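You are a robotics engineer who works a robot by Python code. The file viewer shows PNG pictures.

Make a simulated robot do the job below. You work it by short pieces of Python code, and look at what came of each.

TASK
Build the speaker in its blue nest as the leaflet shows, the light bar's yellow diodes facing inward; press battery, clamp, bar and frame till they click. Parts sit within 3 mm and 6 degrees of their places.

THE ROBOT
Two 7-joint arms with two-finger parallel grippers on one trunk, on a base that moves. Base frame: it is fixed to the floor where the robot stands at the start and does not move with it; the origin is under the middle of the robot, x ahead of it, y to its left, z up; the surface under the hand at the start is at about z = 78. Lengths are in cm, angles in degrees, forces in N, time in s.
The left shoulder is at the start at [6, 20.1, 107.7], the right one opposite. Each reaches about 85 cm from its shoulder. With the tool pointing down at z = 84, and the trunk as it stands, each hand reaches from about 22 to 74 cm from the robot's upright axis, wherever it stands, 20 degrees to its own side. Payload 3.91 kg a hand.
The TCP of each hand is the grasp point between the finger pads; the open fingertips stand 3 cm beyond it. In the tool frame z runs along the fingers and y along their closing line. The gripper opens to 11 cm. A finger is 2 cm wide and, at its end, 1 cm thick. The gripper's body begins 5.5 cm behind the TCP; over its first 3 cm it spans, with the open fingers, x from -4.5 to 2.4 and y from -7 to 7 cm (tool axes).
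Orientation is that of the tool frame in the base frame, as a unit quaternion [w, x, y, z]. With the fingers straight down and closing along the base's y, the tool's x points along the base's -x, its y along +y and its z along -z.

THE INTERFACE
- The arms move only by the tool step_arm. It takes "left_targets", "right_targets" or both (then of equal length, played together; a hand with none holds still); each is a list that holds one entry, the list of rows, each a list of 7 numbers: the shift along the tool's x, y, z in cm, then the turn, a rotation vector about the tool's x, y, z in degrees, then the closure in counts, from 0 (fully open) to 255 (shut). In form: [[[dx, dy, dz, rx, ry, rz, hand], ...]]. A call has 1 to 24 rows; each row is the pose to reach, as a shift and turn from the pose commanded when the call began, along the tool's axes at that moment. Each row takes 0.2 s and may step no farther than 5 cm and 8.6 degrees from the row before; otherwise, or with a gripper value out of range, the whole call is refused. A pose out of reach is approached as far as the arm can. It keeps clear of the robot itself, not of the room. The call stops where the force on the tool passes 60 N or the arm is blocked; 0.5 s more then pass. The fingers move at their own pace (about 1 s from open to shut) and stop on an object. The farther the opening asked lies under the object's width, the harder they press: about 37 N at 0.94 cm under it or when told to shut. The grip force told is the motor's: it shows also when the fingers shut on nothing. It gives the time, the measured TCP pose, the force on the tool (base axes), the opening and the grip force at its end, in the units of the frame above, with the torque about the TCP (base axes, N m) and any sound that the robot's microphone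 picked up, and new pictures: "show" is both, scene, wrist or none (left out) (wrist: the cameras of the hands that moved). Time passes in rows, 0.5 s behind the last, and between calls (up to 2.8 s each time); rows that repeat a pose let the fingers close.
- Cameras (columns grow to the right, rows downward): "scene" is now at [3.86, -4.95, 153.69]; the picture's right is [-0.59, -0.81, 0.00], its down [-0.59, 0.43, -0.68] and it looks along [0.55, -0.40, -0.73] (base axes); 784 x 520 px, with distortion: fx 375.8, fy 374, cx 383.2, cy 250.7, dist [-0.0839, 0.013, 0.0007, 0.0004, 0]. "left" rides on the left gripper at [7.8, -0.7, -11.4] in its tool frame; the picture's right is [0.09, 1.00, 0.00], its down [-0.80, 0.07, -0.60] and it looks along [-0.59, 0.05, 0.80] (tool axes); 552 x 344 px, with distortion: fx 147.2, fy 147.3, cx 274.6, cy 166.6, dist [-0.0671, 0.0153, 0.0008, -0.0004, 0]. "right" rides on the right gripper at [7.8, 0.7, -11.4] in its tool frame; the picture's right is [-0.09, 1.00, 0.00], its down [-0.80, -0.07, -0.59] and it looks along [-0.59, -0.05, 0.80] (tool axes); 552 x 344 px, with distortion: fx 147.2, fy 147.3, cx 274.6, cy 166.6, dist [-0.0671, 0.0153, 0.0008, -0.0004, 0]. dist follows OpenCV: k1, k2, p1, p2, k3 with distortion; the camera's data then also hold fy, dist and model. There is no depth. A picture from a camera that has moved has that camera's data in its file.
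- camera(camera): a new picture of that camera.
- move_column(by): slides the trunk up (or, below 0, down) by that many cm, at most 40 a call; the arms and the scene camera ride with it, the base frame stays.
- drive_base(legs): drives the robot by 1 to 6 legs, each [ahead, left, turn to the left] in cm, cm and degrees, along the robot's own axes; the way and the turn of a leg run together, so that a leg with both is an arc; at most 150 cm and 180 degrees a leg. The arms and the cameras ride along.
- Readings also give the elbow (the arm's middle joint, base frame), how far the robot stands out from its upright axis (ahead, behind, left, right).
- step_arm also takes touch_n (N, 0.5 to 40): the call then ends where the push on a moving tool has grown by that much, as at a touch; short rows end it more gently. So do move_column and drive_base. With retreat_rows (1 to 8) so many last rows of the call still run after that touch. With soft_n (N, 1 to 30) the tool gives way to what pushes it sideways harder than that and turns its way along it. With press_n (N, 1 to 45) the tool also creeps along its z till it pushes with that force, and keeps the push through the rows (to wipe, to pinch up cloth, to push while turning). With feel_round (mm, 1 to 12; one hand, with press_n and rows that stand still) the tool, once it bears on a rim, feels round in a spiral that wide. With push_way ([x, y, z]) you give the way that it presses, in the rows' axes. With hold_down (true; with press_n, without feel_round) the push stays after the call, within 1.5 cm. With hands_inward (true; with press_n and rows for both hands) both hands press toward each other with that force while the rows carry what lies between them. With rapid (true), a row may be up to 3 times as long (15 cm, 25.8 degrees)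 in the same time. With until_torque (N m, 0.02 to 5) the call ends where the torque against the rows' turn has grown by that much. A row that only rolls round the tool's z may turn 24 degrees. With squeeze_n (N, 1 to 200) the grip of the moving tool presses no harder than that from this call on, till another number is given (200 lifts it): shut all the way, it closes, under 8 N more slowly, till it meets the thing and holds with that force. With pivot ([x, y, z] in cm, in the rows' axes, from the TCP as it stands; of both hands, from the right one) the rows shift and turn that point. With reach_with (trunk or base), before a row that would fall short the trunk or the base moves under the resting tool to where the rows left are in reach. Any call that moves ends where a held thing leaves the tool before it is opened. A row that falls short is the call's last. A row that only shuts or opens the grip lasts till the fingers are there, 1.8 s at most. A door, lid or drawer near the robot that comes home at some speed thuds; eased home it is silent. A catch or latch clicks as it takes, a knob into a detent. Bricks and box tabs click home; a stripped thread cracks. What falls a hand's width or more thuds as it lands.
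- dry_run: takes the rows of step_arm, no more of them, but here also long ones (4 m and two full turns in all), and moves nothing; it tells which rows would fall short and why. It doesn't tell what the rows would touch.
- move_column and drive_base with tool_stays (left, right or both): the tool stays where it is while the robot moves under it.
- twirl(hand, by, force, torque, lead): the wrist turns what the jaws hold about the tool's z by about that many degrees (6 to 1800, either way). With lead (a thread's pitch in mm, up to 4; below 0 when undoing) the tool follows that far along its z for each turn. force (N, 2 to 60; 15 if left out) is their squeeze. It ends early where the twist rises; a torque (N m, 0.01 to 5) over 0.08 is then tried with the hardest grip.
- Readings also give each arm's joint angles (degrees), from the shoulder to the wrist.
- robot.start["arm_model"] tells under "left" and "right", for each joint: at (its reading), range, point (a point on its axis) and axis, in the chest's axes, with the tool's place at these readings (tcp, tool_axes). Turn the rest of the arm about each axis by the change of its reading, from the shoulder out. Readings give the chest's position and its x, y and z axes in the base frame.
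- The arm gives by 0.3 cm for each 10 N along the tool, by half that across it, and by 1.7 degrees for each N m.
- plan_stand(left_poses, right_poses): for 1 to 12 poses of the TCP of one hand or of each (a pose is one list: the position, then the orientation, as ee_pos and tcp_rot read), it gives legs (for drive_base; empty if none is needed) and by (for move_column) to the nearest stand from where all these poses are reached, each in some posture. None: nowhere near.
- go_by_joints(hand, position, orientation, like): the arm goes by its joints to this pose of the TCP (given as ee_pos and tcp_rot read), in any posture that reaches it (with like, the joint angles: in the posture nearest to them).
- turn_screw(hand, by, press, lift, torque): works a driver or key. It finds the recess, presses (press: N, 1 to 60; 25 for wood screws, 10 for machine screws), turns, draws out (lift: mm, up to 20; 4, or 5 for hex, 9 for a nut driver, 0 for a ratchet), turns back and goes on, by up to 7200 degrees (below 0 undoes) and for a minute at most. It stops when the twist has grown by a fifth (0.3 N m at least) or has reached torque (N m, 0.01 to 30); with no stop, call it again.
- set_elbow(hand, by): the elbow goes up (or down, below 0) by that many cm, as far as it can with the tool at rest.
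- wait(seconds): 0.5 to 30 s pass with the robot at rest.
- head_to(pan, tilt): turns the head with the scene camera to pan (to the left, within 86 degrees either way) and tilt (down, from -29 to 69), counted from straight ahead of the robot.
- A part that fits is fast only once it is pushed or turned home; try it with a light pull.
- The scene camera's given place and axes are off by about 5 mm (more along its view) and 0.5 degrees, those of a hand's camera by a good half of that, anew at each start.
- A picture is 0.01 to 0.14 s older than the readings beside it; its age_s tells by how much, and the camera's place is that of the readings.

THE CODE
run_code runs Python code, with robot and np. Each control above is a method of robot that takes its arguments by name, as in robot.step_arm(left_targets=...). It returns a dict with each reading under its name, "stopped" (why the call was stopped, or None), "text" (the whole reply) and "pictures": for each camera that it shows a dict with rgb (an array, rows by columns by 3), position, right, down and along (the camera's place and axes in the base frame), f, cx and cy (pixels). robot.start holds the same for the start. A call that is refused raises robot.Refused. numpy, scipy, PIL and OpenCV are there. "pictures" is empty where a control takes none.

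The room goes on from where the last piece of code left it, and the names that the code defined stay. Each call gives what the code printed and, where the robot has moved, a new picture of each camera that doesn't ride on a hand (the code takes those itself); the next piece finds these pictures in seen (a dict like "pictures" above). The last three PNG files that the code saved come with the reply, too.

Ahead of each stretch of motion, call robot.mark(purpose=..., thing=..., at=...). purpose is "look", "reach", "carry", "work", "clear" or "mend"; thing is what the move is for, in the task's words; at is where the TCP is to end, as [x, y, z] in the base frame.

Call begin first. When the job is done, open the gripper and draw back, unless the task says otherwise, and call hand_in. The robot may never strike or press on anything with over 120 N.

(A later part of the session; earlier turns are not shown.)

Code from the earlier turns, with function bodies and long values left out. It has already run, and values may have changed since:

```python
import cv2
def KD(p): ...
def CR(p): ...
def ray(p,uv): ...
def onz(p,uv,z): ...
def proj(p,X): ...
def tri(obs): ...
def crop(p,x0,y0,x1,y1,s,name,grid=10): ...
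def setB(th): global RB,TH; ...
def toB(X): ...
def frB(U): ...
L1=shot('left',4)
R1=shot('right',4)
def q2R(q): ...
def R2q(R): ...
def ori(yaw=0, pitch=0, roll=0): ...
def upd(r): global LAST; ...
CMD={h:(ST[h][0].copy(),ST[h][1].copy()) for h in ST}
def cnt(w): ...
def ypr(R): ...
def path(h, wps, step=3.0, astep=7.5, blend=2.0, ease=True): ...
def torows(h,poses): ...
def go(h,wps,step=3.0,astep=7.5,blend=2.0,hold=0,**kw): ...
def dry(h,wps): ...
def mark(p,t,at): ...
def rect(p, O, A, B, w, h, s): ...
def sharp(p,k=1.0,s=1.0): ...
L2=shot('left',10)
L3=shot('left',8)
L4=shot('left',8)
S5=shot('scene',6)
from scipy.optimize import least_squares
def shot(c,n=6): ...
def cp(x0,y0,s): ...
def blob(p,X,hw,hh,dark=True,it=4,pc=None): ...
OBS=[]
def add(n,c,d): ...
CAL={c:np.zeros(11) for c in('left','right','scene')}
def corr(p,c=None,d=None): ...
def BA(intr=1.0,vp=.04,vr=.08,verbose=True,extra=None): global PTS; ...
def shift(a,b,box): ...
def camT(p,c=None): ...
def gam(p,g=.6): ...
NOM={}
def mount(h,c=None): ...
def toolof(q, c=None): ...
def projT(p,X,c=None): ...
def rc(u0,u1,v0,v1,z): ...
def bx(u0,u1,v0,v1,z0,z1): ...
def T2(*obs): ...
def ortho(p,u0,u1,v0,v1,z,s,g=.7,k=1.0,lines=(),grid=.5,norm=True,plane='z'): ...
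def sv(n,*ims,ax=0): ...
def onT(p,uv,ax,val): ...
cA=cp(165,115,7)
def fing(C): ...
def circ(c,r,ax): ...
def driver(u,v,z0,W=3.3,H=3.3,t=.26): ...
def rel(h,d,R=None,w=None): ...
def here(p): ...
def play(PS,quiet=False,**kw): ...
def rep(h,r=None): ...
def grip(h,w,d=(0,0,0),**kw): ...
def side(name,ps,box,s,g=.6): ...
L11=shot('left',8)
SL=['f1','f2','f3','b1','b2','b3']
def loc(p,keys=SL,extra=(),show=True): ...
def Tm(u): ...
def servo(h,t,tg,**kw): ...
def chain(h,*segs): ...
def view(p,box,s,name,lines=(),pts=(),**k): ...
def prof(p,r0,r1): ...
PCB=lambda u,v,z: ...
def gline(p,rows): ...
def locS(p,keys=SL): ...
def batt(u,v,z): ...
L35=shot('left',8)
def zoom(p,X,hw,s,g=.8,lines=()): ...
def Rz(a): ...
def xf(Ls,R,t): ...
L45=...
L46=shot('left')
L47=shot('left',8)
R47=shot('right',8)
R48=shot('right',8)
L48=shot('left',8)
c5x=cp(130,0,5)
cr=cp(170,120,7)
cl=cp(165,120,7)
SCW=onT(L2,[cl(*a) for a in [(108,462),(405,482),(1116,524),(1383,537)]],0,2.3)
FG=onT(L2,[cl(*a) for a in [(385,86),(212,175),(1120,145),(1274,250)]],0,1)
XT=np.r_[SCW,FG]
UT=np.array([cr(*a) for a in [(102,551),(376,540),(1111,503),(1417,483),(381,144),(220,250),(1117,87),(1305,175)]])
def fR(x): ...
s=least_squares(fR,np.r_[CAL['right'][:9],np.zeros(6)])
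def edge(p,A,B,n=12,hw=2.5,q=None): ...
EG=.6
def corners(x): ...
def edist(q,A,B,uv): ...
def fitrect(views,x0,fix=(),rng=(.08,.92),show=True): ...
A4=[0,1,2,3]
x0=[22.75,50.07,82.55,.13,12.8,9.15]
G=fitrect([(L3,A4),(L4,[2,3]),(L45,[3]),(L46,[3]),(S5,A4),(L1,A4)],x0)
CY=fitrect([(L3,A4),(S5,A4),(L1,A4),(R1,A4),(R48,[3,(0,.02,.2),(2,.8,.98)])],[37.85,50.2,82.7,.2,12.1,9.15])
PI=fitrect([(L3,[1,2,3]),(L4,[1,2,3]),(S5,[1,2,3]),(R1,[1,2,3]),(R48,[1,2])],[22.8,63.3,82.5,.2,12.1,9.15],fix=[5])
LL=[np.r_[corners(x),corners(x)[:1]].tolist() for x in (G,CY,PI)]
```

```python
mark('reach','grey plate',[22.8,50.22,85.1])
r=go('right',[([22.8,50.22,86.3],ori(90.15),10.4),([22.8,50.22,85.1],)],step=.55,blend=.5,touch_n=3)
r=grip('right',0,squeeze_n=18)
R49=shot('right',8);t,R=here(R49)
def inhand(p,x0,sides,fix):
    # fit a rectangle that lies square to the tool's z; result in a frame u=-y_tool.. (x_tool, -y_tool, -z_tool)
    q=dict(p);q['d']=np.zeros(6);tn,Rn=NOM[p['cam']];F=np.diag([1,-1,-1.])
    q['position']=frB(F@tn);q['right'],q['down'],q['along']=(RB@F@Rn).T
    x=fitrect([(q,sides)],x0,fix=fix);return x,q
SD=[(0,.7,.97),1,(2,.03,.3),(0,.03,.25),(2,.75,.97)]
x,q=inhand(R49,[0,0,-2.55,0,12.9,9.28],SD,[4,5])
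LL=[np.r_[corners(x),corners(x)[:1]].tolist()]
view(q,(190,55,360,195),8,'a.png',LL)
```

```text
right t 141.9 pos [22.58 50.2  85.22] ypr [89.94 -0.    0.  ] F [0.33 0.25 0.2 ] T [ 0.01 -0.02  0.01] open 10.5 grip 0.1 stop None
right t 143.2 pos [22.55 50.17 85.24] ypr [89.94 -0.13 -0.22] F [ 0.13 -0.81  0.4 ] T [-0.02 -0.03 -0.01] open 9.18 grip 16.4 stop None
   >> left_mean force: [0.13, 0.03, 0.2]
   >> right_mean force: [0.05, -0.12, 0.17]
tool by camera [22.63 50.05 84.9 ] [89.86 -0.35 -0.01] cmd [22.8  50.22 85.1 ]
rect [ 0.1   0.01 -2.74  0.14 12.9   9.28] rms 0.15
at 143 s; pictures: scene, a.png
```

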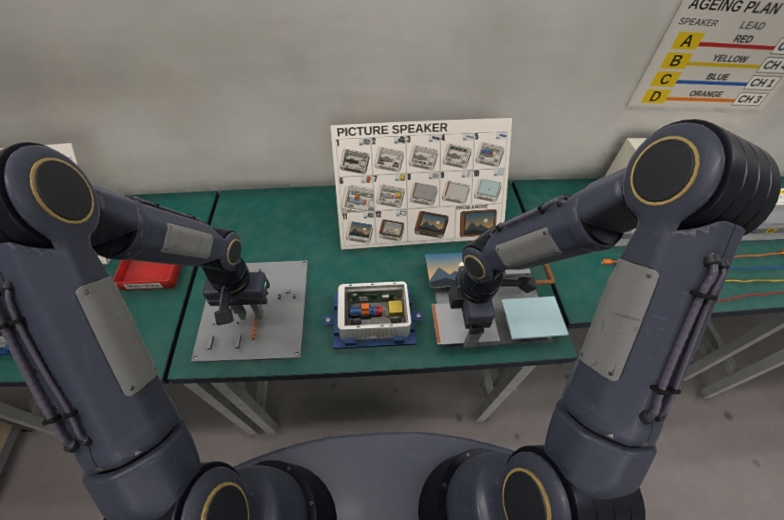

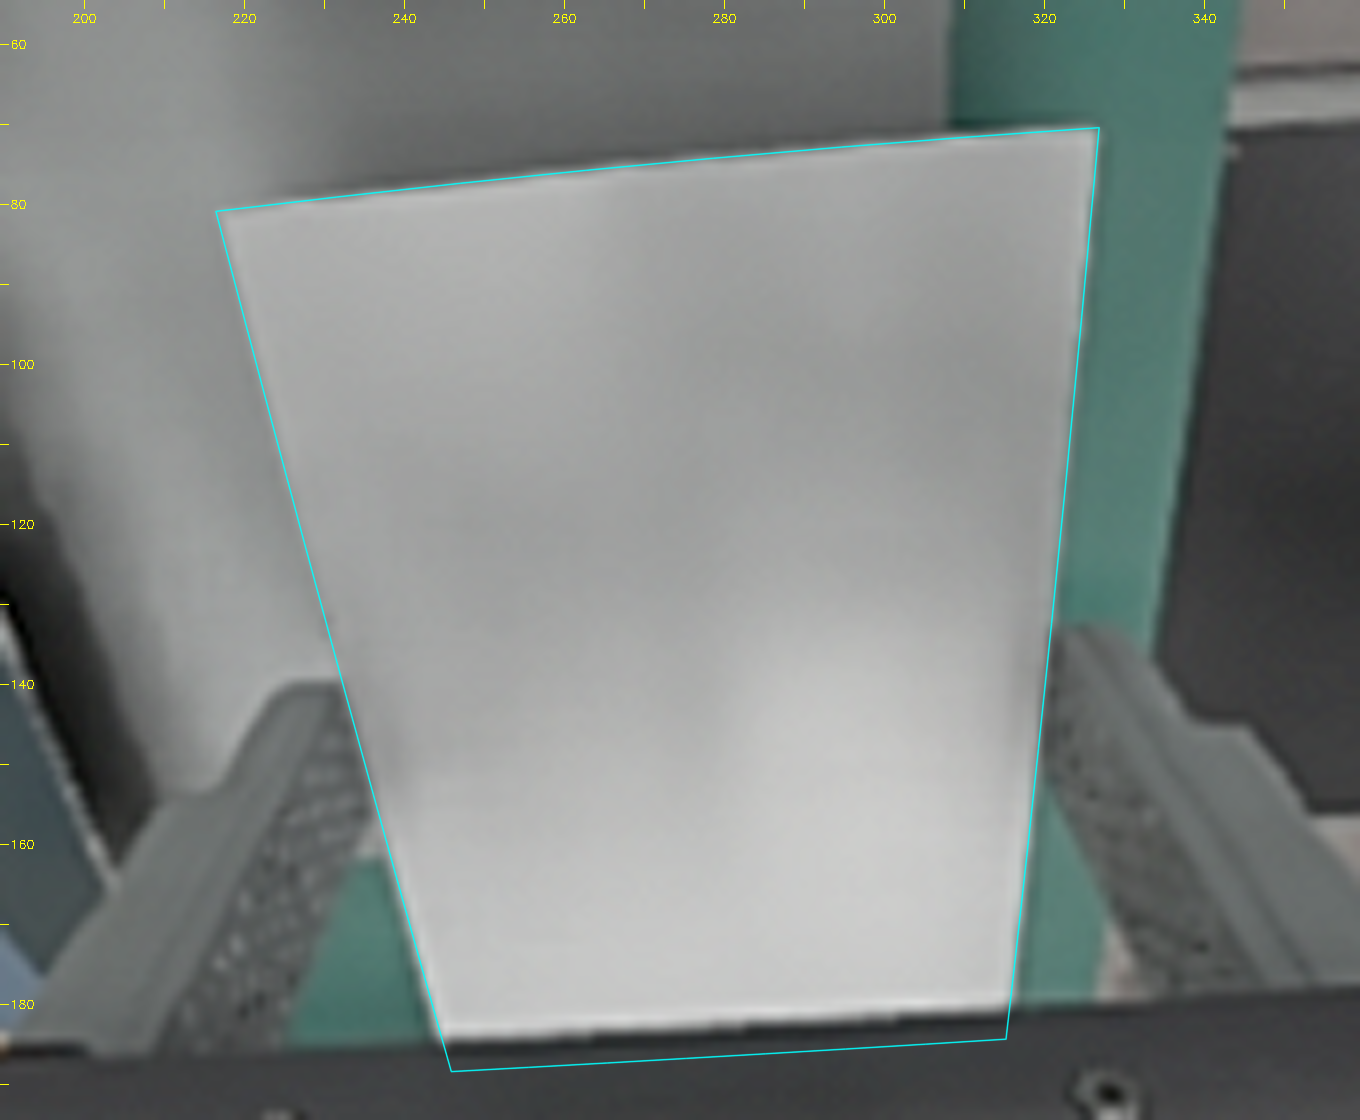

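```python
mark('carry','grey plate',[4.3,54.15,87.3])
r=go('right',[rel('right',[0,0,.8])],step=.4)
R50=shot('right',6);x1,q=inhand(R50,x,SD,[4,5])
if abs(x1[2]-x[2])<.12 and r['right_opening']>9:
    wps=[([22.6,50.4,89.6],),([4.4,54.2,89.6],ori(90.25,4)),([4.4,54.2,88.1],)]
    ps=chain('right',(wps,dict(step=1.8,blend=1.3)))
    r=play({'right':ps+[ps[-1]]})
    R51=shot('right',8);t,R=loc(R51,['f3','b3','f1','b1']);S51=shot('scene',6)
    WELL=np.array([4.19,54.14,84.18,.23,12.95,9.36]);WL=[np.r_[corners(WELL),corners(WELL)[:1]].tolist()]
    view(R51,(190,50,360,195),8,'a.png',WL,pts=[PTS[k] for k in SL+['sR']]);view(R51,(190,50,360,195),8,'b.png',g=1)
```

```text
right t 144.0 pos [22.52 50.17 86.07] ypr [90.04 -0.19 -0.13] F [-0.2 -0.3 -0.1] T [ 0.02 -0.02 -0.02] open 9.18 grip 16.8 stop None
rect [ 0.1  -0.   -2.76  0.18 12.9   9.28] rms 0.19
right t 147.4 pos [ 4.2  54.23 88.19] ypr [90.26  3.88 -0.04] F [0.74 1.08 0.1 ] T [-0.01 -0.01  0.01] open 9.18 grip 16.2 stop None
loc ['f3', 'b3'] res 0.14 d [-0.02  0.04  0.06 -0.01 -0.04  0.11]
tool by camera [ 4.18 53.99 87.93] [90.02  3.7   0.1 ] cmd [ 4.4 54.2 88.1]
at 147 s; pictures: scene, a.png, b.png
```

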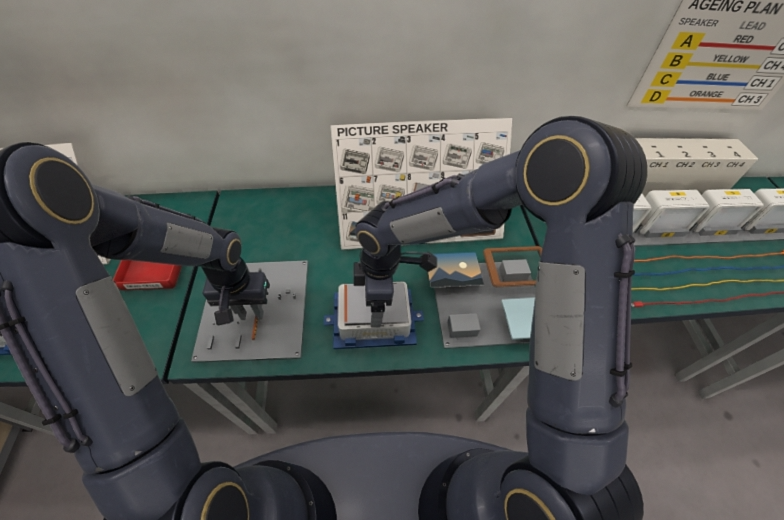

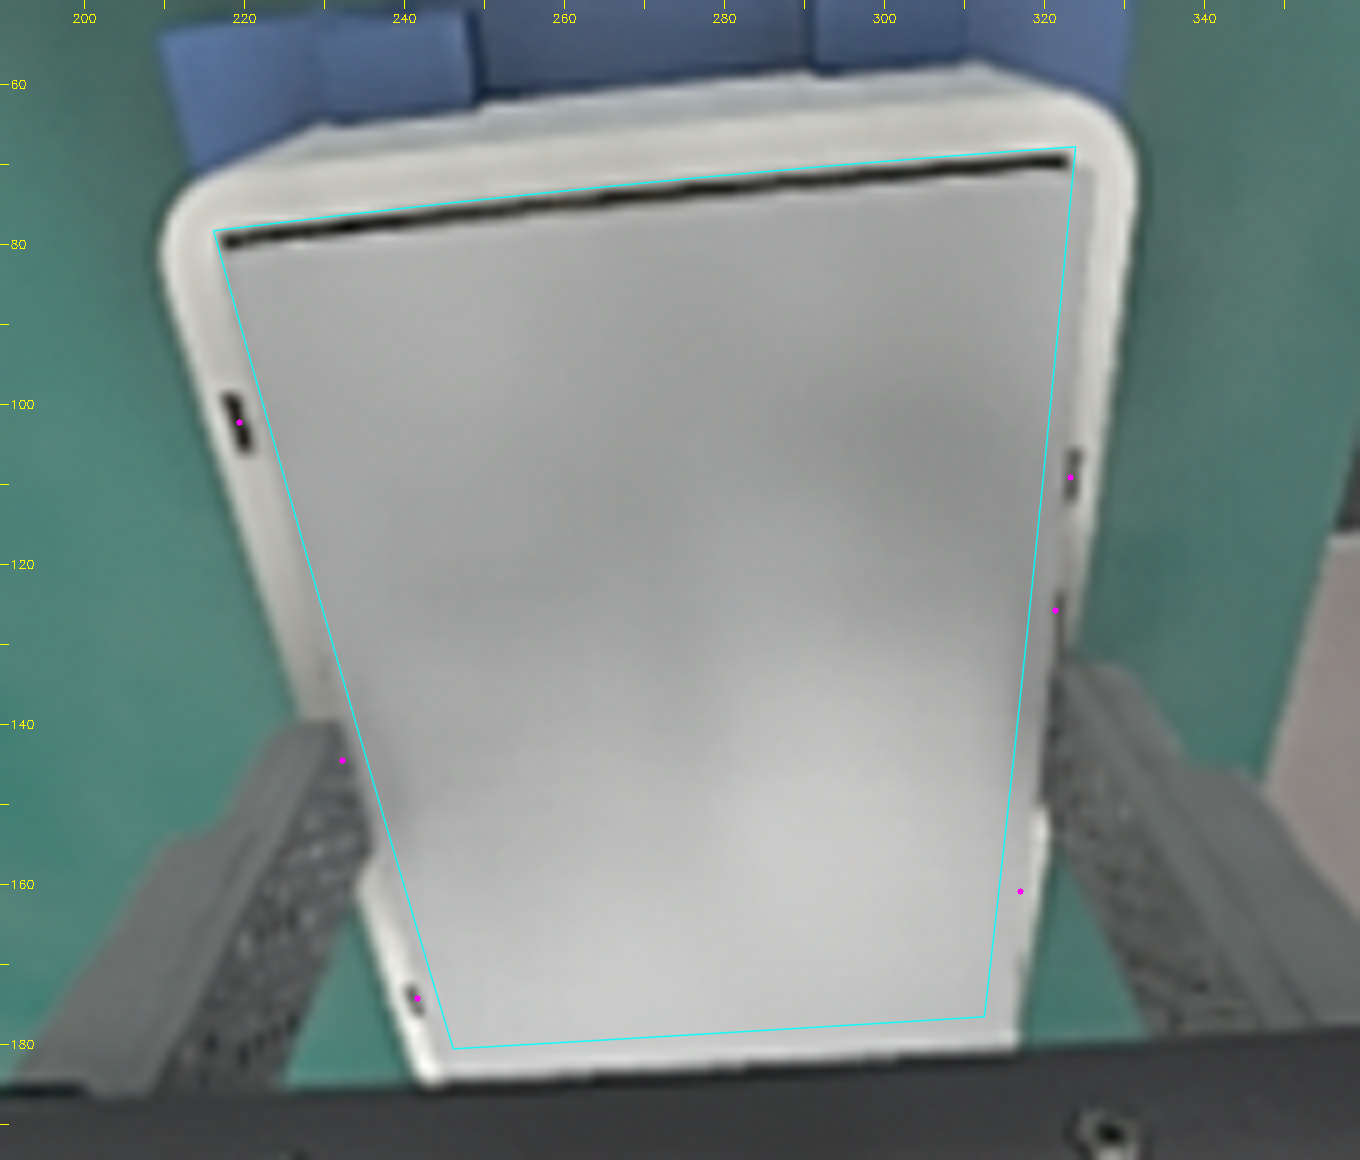

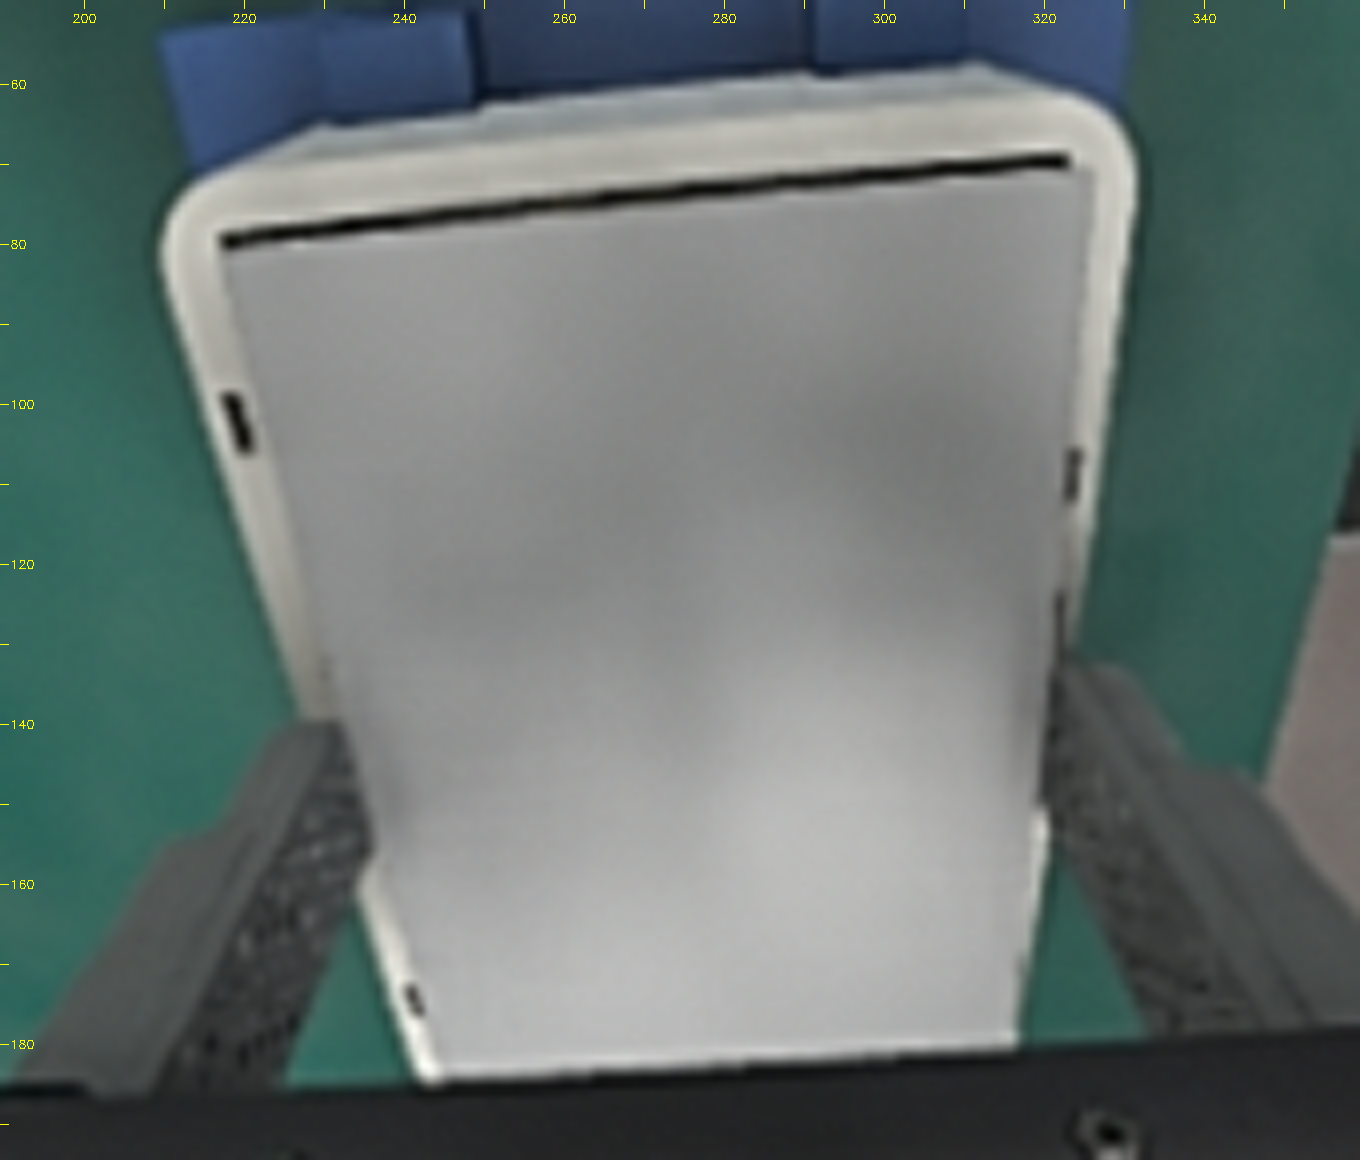

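```python
O0=[3.78,54.14,84.18,.23,15.4,10.9]
for p,sd in ((L3,[(0,.1,.9),(1,.1,.7),(2,.15,.85),(3,.2,.85)]),(L47,[(0,.45,.9),1,(2,.1,.55)]),(L35,[(0,.4,.9),1,(2,.1,.6)]),(L4,[(0,.1,.9),(2,.15,.85),(3,.2,.85)])): fitrect([(p,sd)],O0,fix=[2],rng=(.12,.88))
OUT=fitrect([(L3,[(0,.1,.9),(1,.1,.7),(2,.15,.85),(3,.2,.85)]),(L47,[(0,.45,.9),1,(2,.1,.55)]),(L35,[(0,.4,.9),1,(2,.1,.6)])],O0,fix=[2],rng=(.12,.88))
WELL=fitrect([(L3,A4),(L4,A4),(L35,[0,1,2])],[4.17,54.11,84.18,.2,12.8,9.2],fix=[2])
def seg(x,i,a,b): C=corners(x);A,B=C[i],C[(i+1)%4];return (A+(B-A)*a,A+(B-A)*b)
def locE(p,segs,pts=(),rot=.15):
    p['d']=p.get('d',np.zeros(6))
    for it in range(3):
        E=[(A,B,edge(p,A,B,max(2,int(np.linalg.norm(B-A)/1.2)),2.0 if it else 2.5)) for A,B in segs]
        def f(d):
            q=corr(p,d=d);e=[edist(q,A,B,e)/.2 for A,B,e in E if len(e)]+[(proj(q,frB(X))-uv)/.2 for X,uv in pts]
            return np.r_[np.concatenate(e),d/np.array([.15]*3+[rot]*3)]
        s=least_squares(f,p['d'],loss='soft_l1');p['d']=s.x
    print('locE d',s.x,'res',(s.fun[:-6]*.2).round(1));return here(p)
c=cp(190,50,8)
SEG=[seg(OUT,0,.68,.92),seg(OUT,2,.08,.35),seg(OUT,2,.62,.85),seg(WELL,1,.1,.9)]
t,R=locE(R51,SEG,[(PTS['b3'],c(237,423)),(PTS['b1'],c(415,1000))])
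def held(x,t,R): return t+(corners(x)*[1,-1,-1])@R.T
print(held(x1,t,R));print(corners(WELL))
locS(S51,['b1','b3']);H=held(x1,t,R)
view(S51,(330,272,415,335),14,'a.png',[np.r_[H,H[:1]].tolist()])
```

```text
rect [ 3.8  54.14 84.18  0.21 14.82 10.81] rms 0.09
rect [ 3.56 54.14 84.18  0.26 15.29 10.82] rms 0.05
rect [ 3.55 54.14 84.18  0.16 15.29 10.79] rms 0.03
rect [ 4.   54.15 84.18  0.28 15.29 10.8 ] rms 0.04
rect [ 3.79 54.14 84.18  0.22 14.81 10.8 ] rms 0.09
rect [ 4.19 54.14 84.18  0.23 12.9   9.3 ] rms 0.1
locE d [ 0.   -0.01  0.   -0.01  0.04 -0.12] res [ 0.1 -0.  -0.1 -0.  -0.  -0.1  0.2 -0.   0.   0.1 -0.  -0.2 -0.2  0.3  0.4 -0.   0. ]
tool by camera [ 4.25 53.95 87.94] [90.25  3.69  0.19] cmd [ 4.4 54.2 88.1]
[[-2.23 49.27 85.57]
 [10.64 49.36 84.74]
 [10.57 58.64 84.78]
 [-2.3  58.55 85.61]]
[[-2.24 49.47 84.18]
 [10.66 49.52 84.18]
 [10.62 58.82 84.18]
 [-2.28 58.77 84.18]]
locS [-0.    0.08 -0.11 -0.06 -0.01 -0.05] 6.8203231587494315
at 147 s; pictures: a.png
```

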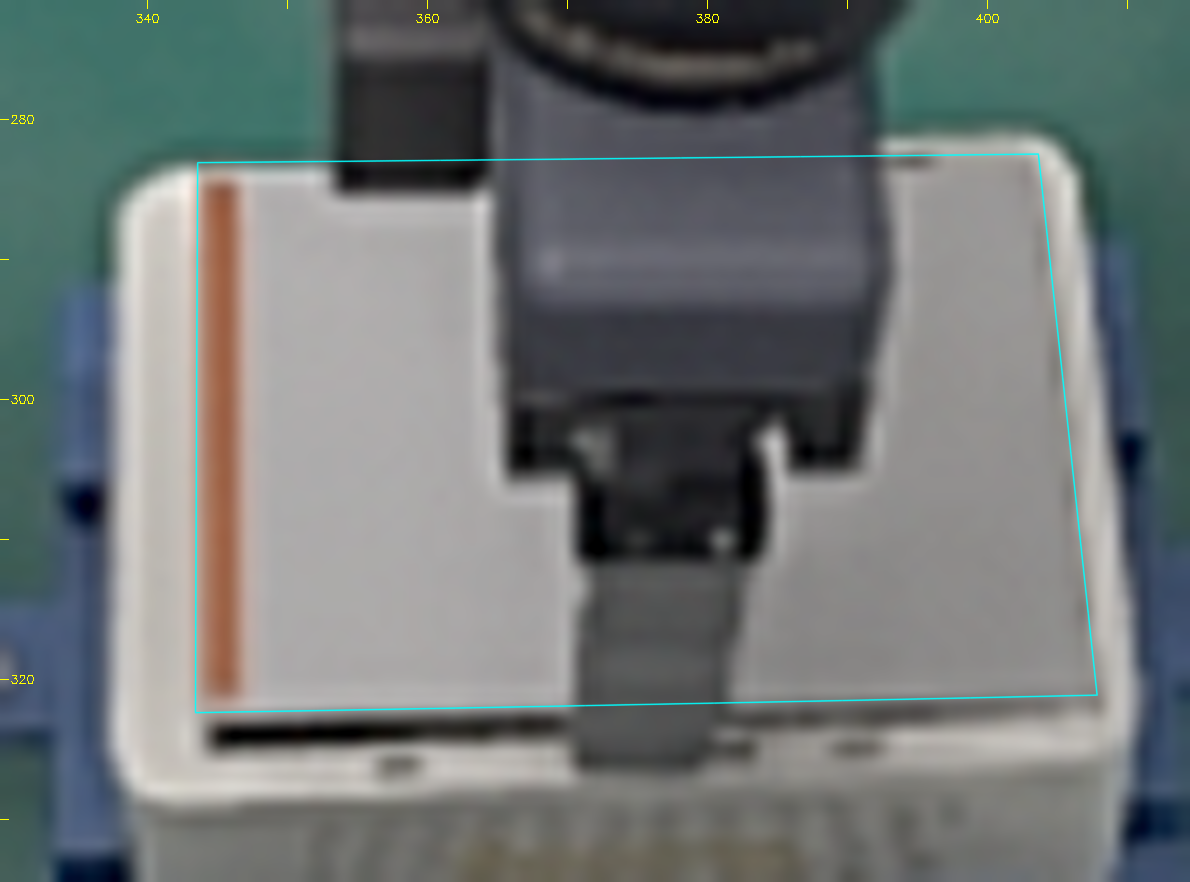

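```python
r=go('right',[([4.4,54.38,87.82],ori(90.1,4))],step=.15)
R52=shot('right',6)
t,R=locE(R52,SEG[:3]+[seg(OUT,1,.15,.85)]);print(held(x1,t,R))
view(R52,(190,50,360,195),8,'a.png',WL,pts=[PTS[k] for k in SL+['sR']],g=1)
```

```text
right t 148.7 pos [ 4.24 54.41 87.79] ypr [90.36  3.88 -0.04] F [ 0.28  0.12 -0.5 ] T [ 0.01  0.03 -0.01] open 9.18 grip 16.0 stop None
locE d [-0.03  0.16  0.13  0.01  0.05 -0.08] res [ 0.  -0.  -0.1 -0.1  0.   0.1  0.2 -0.2  0.1  0.4  0.4 -0.1 -0.3]
tool by camera [ 3.89 54.19 87.69] [90.19  3.7   0.11] cmd [ 4.4  54.38 87.82]
[[-2.6  49.51 85.33]
 [10.27 49.6  84.5 ]
 [10.21 58.88 84.52]
 [-2.66 58.79 85.35]]
at 149 s; pictures: scene, a.png
```

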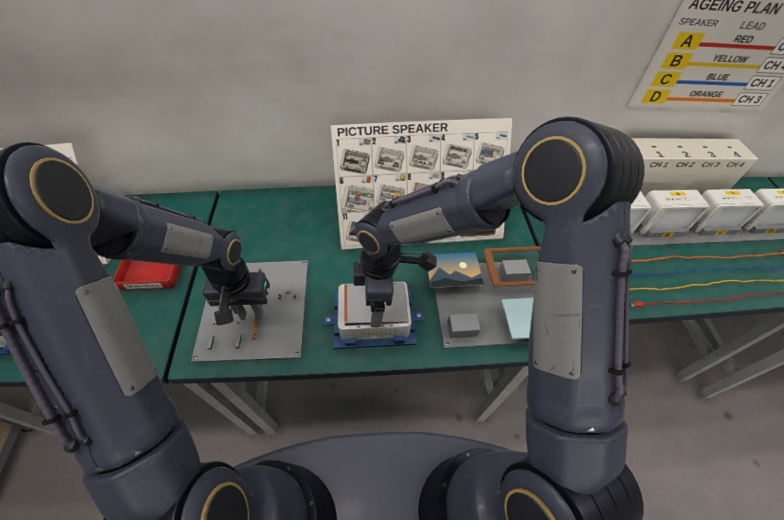

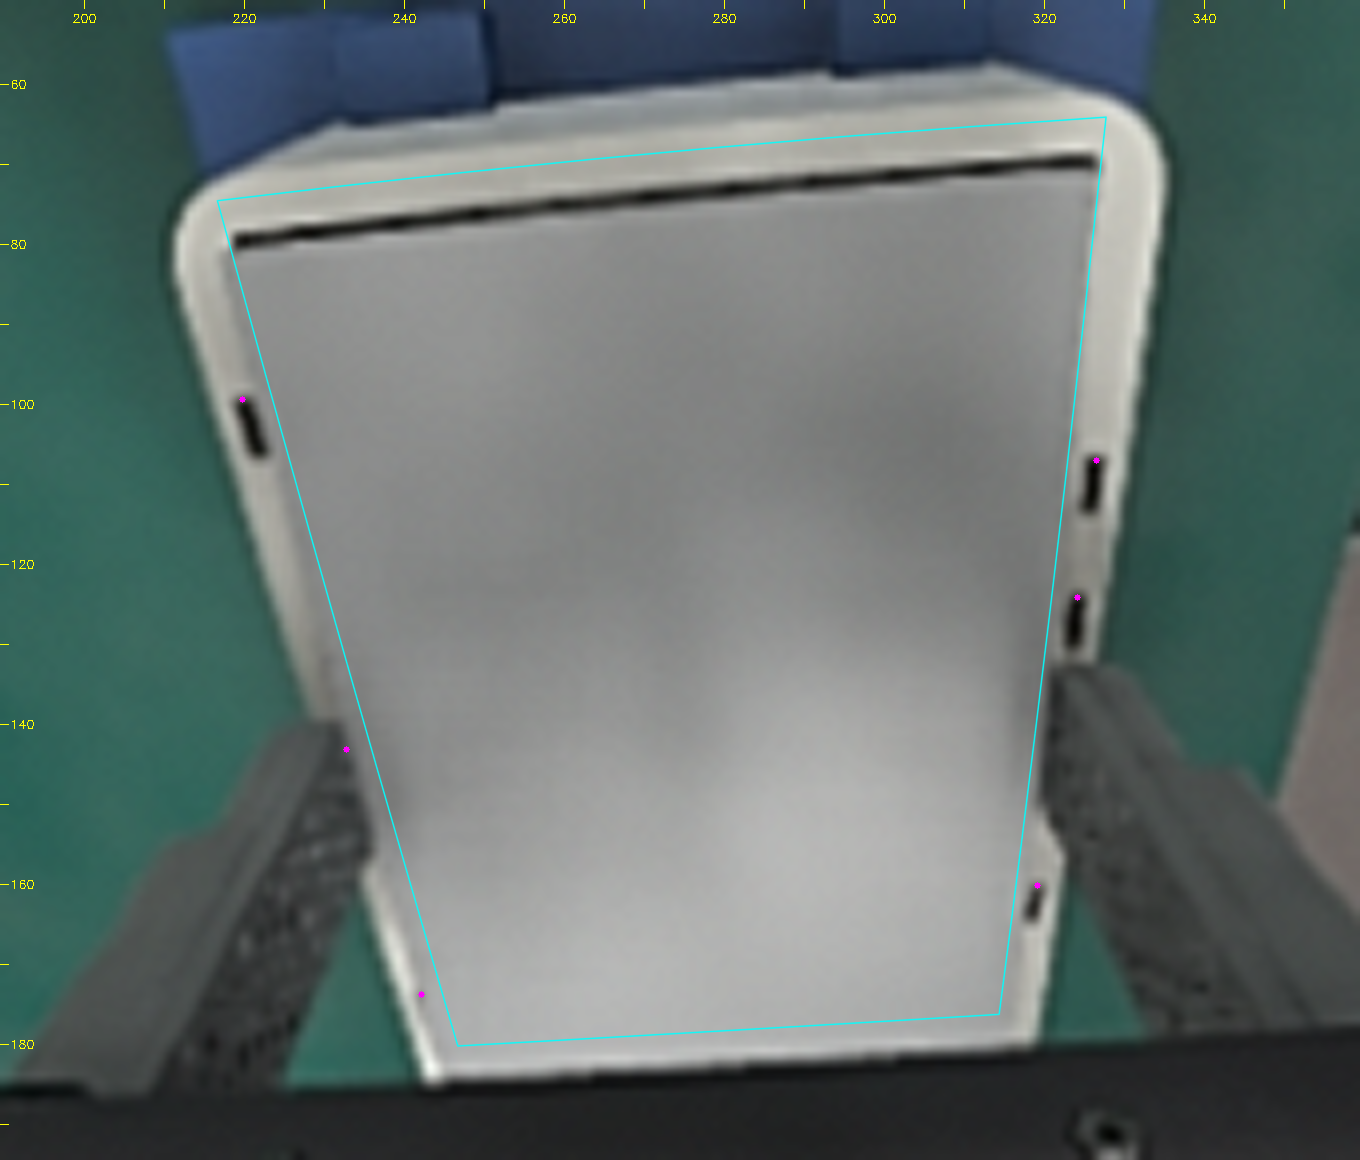

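```python
R52['d']=np.zeros(6)
t,R=locE(R52,SEG[:3],[(PTS['b3'],c(250,428)),(PTS['f3'],c(1092,485)),(PTS['f2'],c(1075,622)),(PTS['f1'],c(1033,903))]);H=held(x1,t,R);print(H-corners(WELL))
e=(H-corners(WELL))[1:3].mean(0)
if np.abs(e[:2]).max()<.13:
    r=go('right',[rel('right',[-e[0]*.7-.02,-e[1]*.8,-.06]),rel('right',[-e[0]*.7-.02,-e[1]*.8,-.55])],step=.08,blend=.03,touch_n=2)
    R53=shot('right',6);t,R=loc(R53,['f3','b3','f1']);print(held(x1,t,R)-corners(WELL))
    view(R53,(190,50,360,195),8,'a.png',pts=[PTS[k] for k in SL+['sR']],g=1)
```

```text
locE d [-0.05 -0.07 -0.07  0.06  0.05 -0.11] res [ 0.1  0.  -0.1 -0.1 -0.   0.   0.1  0.1 -0.1  0.1  0.3 -0.1 -0.1  0.3 -0.1]
tool by camera [ 4.21 54.19 87.68] [90.22  3.65  0.13] cmd [ 4.4  54.38 87.82]
[[-0.03  0.04  1.13]
 [-0.06  0.08  0.31]
 [-0.09  0.06  0.33]
 [-0.06  0.02  1.16]]
right t 150.3 pos [ 4.17 54.27 87.79] ypr [90.26  3.88 -0.04] F [ 0.2  0.3 -0.7] T [-0.04  0.   -0.04] open 9.18 grip 16.3 stop stopped in row 6 (right hand): the force on the tool changed by as much as was asked; the commanded pose now lies on the row's line, as far along as the tool got
loc ['f3', 'b3', 'f1'] res 0.24 d [ 0.06  0.16 -0.08  0.02  0.03 -0.06]
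tool by camera [ 4.21 54.16 87.55] [90.16  3.7   0.04] cmd [ 4.4  54.38 87.82]
[[-0.04  0.02  1.02]
 [-0.06  0.04  0.19]
 [-0.08  0.02  0.2 ]
 [-0.05 -0.01  1.03]]
at 150 s; pictures: scene, a.png
```

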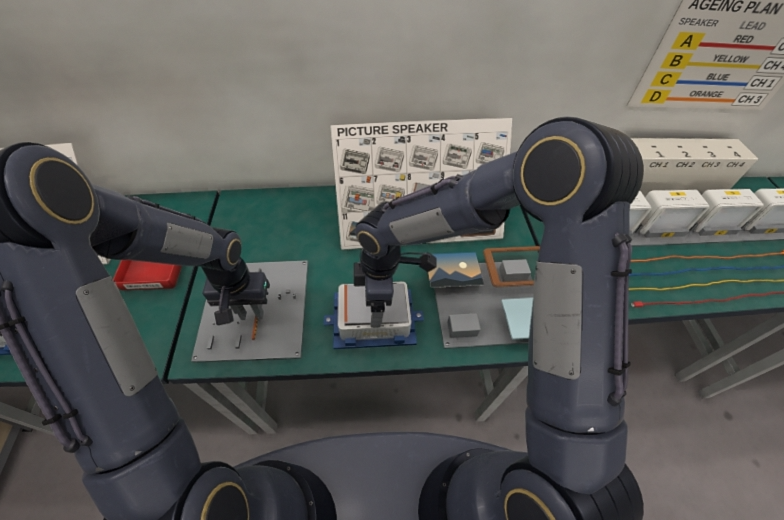

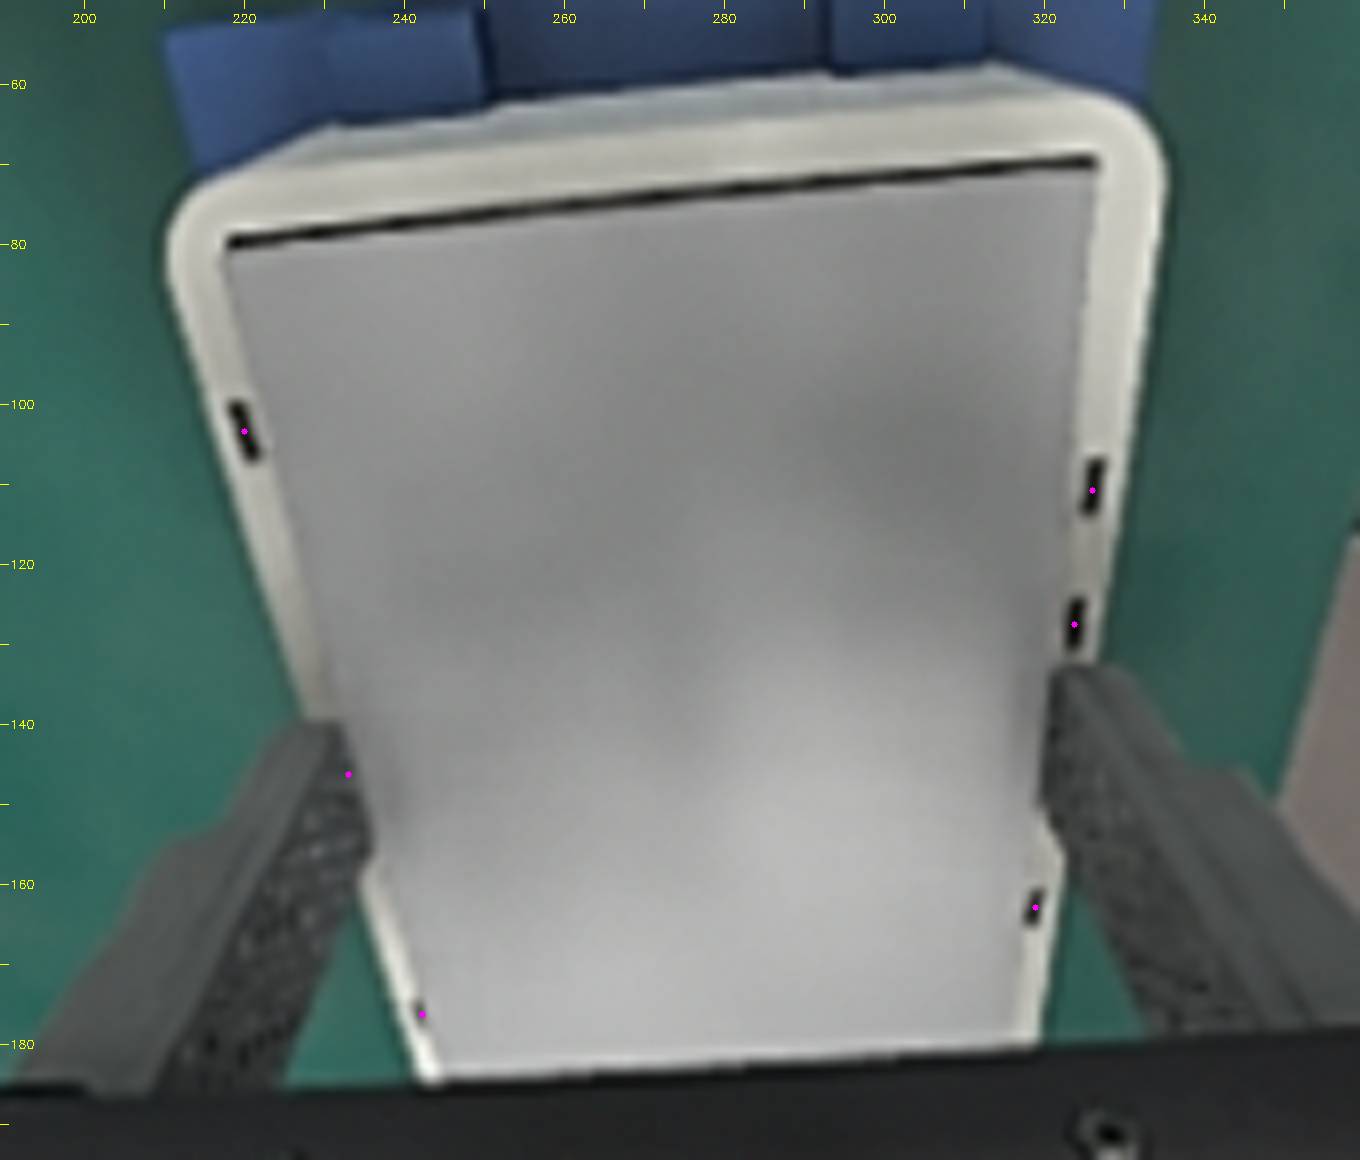

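```python
CMD['right']=(np.array([4.43,54.32,87.68]),CMD['right'][1])
r=go('right',[rel('right',[0,-.06,.03]),rel('right',[0,-.06,-.42])],step=.06,blend=.01,touch_n=2)
R54=shot('right',6);t,R=loc(R54,['f3','b3','f1']);print(held(x1,t,R)-corners(WELL))
view(R54,(190,50,360,195),8,'a.png',pts=[PTS[k] for k in SL+['sR']],g=1)
```

```text
right t 151.8 pos [ 4.16 54.24 87.77] ypr [90.26  3.88 -0.04] F [-0.07  0.41  0.1 ] T [0.01 0.   0.  ] open 9.18 grip 16.6 stop stopped in row 5 (right hand): the force on the tool changed by as much as was asked; the commanded pose now lies on the row's line, as far along as the tool got
loc ['f3', 'b3', 'f1'] res 0.21 d [ 0.06  0.16 -0.09  0.01  0.04 -0.06]
tool by camera [ 4.21 54.14 87.55] [90.18  3.71  0.04] cmd [ 4.43 54.26 87.69]
[[-0.04 -0.01  1.02]
 [-0.07  0.02  0.18]
 [-0.08 -0.    0.19]
 [-0.06 -0.03  1.02]]
at 152 s; pictures: scene, a.png
```

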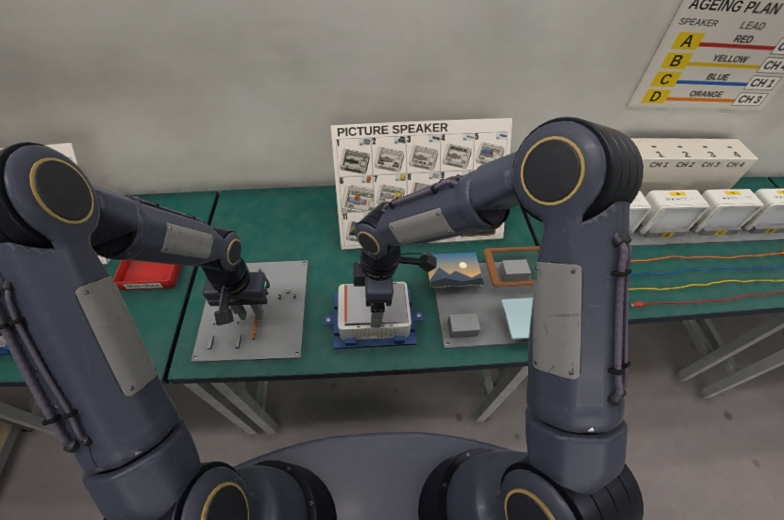

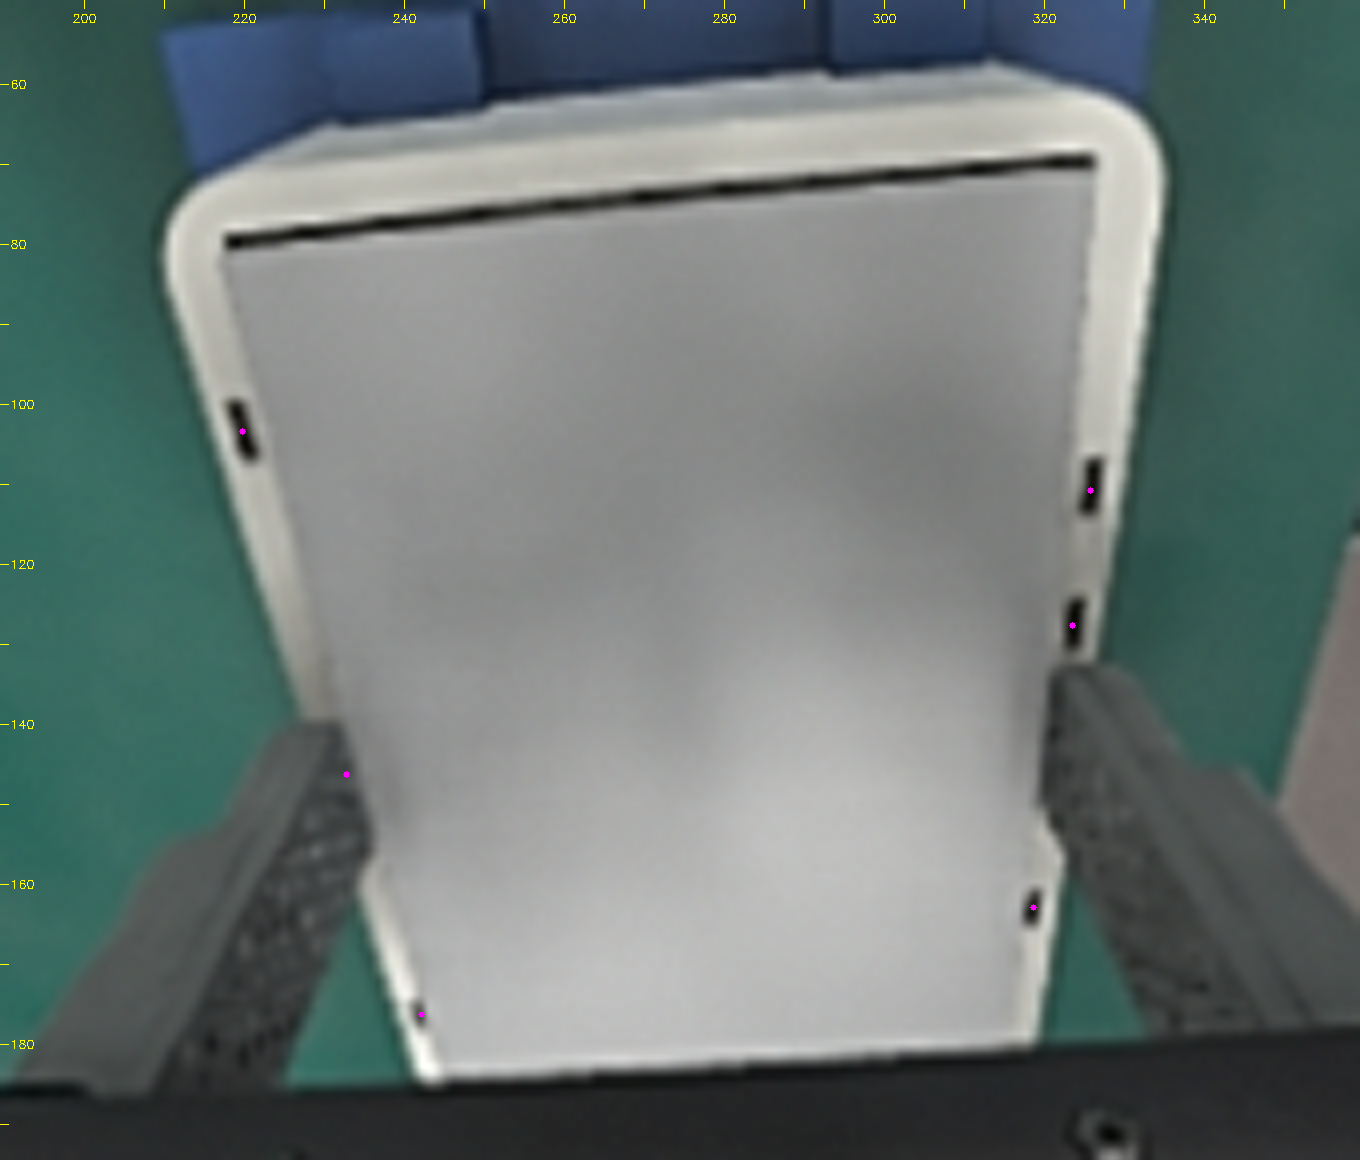

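```python
R54b=shot('right',16);R54b['d']=R54['d']
def rimprof(p,us,z=84.18):
    q=corr(p);g=(p['rgb'].astype(np.float32)/255).mean(2);out=[]
    vs=np.arange(-1.2,.8,.01)
    for u in us:
        row=[]
        for sg in(-1,1):
            X=np.array([[[uu,sg*(4.65-v),0] for v in vs] for uu in np.linspace(u-.25,u+.25,6)])@Rz(WELL[3]).T+[WELL[0],WELL[1],z]
            uv=proj(q,frB(X)).astype(np.float32);pr=cv2.remap(g,uv[...,0],uv[...,1],cv2.INTER_CUBIC).mean(0);d=np.gradient(pr)
            w=np.clip(d-.5*d.max(),0,None)*(vs<-.3);a=(w*vs).sum()/w.sum();d2=-d*(vs>a)*(vs<.35);w=np.clip(d2-.5*d2.max(),0,None);b=(w*vs).sum()/w.sum()
            row+=[a,b,b-a]
        out.append([u]+row)
    print(np.array(out))
rimprof(R54b,[5.9,5.4,3.7]);rimprof(R52,[5.9,5.4,3.7]);print(toB(corr(R54b)['position']))
sv('a.png',np.concatenate([ortho(R54b,8.5,11.5,57.3,60.3,84.18,200,g=1,k=.5),ortho(L47,8.5,11.5,57.3,60.3,84.18,200,g=1,k=.5)],1),np.concatenate([ortho(R54b,8.5,11.5,48,51,84.18,200,g=1,k=.5),ortho(L47,8.5,11.5,48,51,84.18,200,g=1,k=.5)],1))
```

```text
[[ 5.9  -0.76 -0.05  0.71 -0.72 -0.1   0.61]
 [ 5.4  -0.76 -0.05  0.71 -0.72 -0.11  0.61]
 [ 3.7  -0.77 -0.11  0.66 -0.74 -0.15  0.59]]
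[[ 5.9  -0.76 -0.04  0.72 -0.72 -0.2   0.53]
 [ 5.4  -0.76 -0.02  0.74 -0.73 -0.22  0.51]
 [ 3.7  -0.76 -0.09  0.67 -0.74 -0.24  0.49]]
[12.54 53.73 98.31]
at 152 s; pictures: a.png
```

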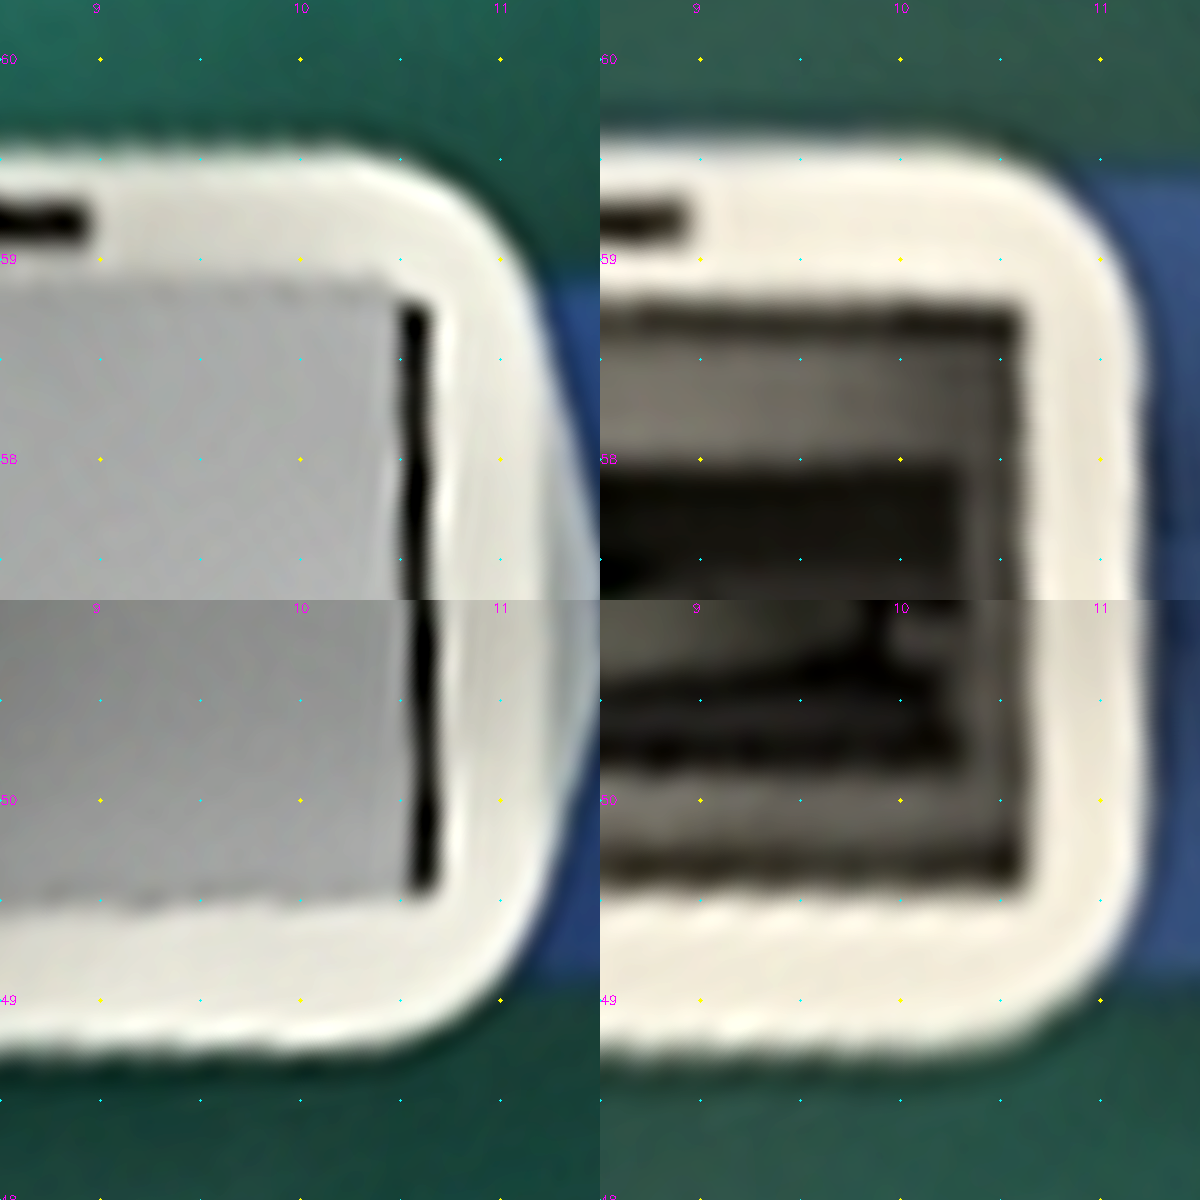

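```python
r=go('right',[rel('right',[0.02,-.06,.06]),rel('right',[0.02,-.06,-.42])],step=.05,blend=.01,touch_n=2)
R55=shot('right',10);t,R=loc(R55,['f3','b3','f1']);print(held(x1,t,R)-corners(WELL));rimprof(R55,[5.9,5.4,3.7,-3,-5.5])
view(R55,(190,50,360,195),8,'a.png',pts=[PTS[k] for k in SL+['sR']],g=1)
```

```text
right t 153.5 pos [ 4.23 54.19 87.74] ypr [90.26  3.88 -0.04] F [-0.28 -0.12 -1.2 ] T [-0.   -0.02 -0.02] open 9.18 grip 16.6 stop stopped in row 6 (right hand): the force on the tool changed by as much as was asked; the commanded pose now lies on the row's line, as far along as the tool got
loc ['f3', 'b3', 'f1'] res 0.07 d [ 0.04  0.05  0.03 -0.02 -0.02  0.08]
tool by camera [ 4.26 54.08 87.57] [90.2   3.77  0.12] cmd [ 4.44 54.23 87.72]
[[ 0.01 -0.06  1.03]
 [-0.02 -0.03  0.19]
 [-0.04 -0.05  0.21]
 [-0.01 -0.08  1.06]]
[[ 5.9  -0.76 -0.1   0.66 -0.72 -0.06  0.66]
 [ 5.4  -0.76 -0.1   0.66 -0.74 -0.07  0.67]
 [ 3.7  -0.77 -0.17  0.6  -0.75 -0.11  0.64]
 [-3.   -0.74 -0.42  0.32 -0.76 -0.3   0.46]
 [-5.5  -0.75 -0.44  0.31 -0.8  -0.52  0.28]]
at 154 s; pictures: scene, a.png
```

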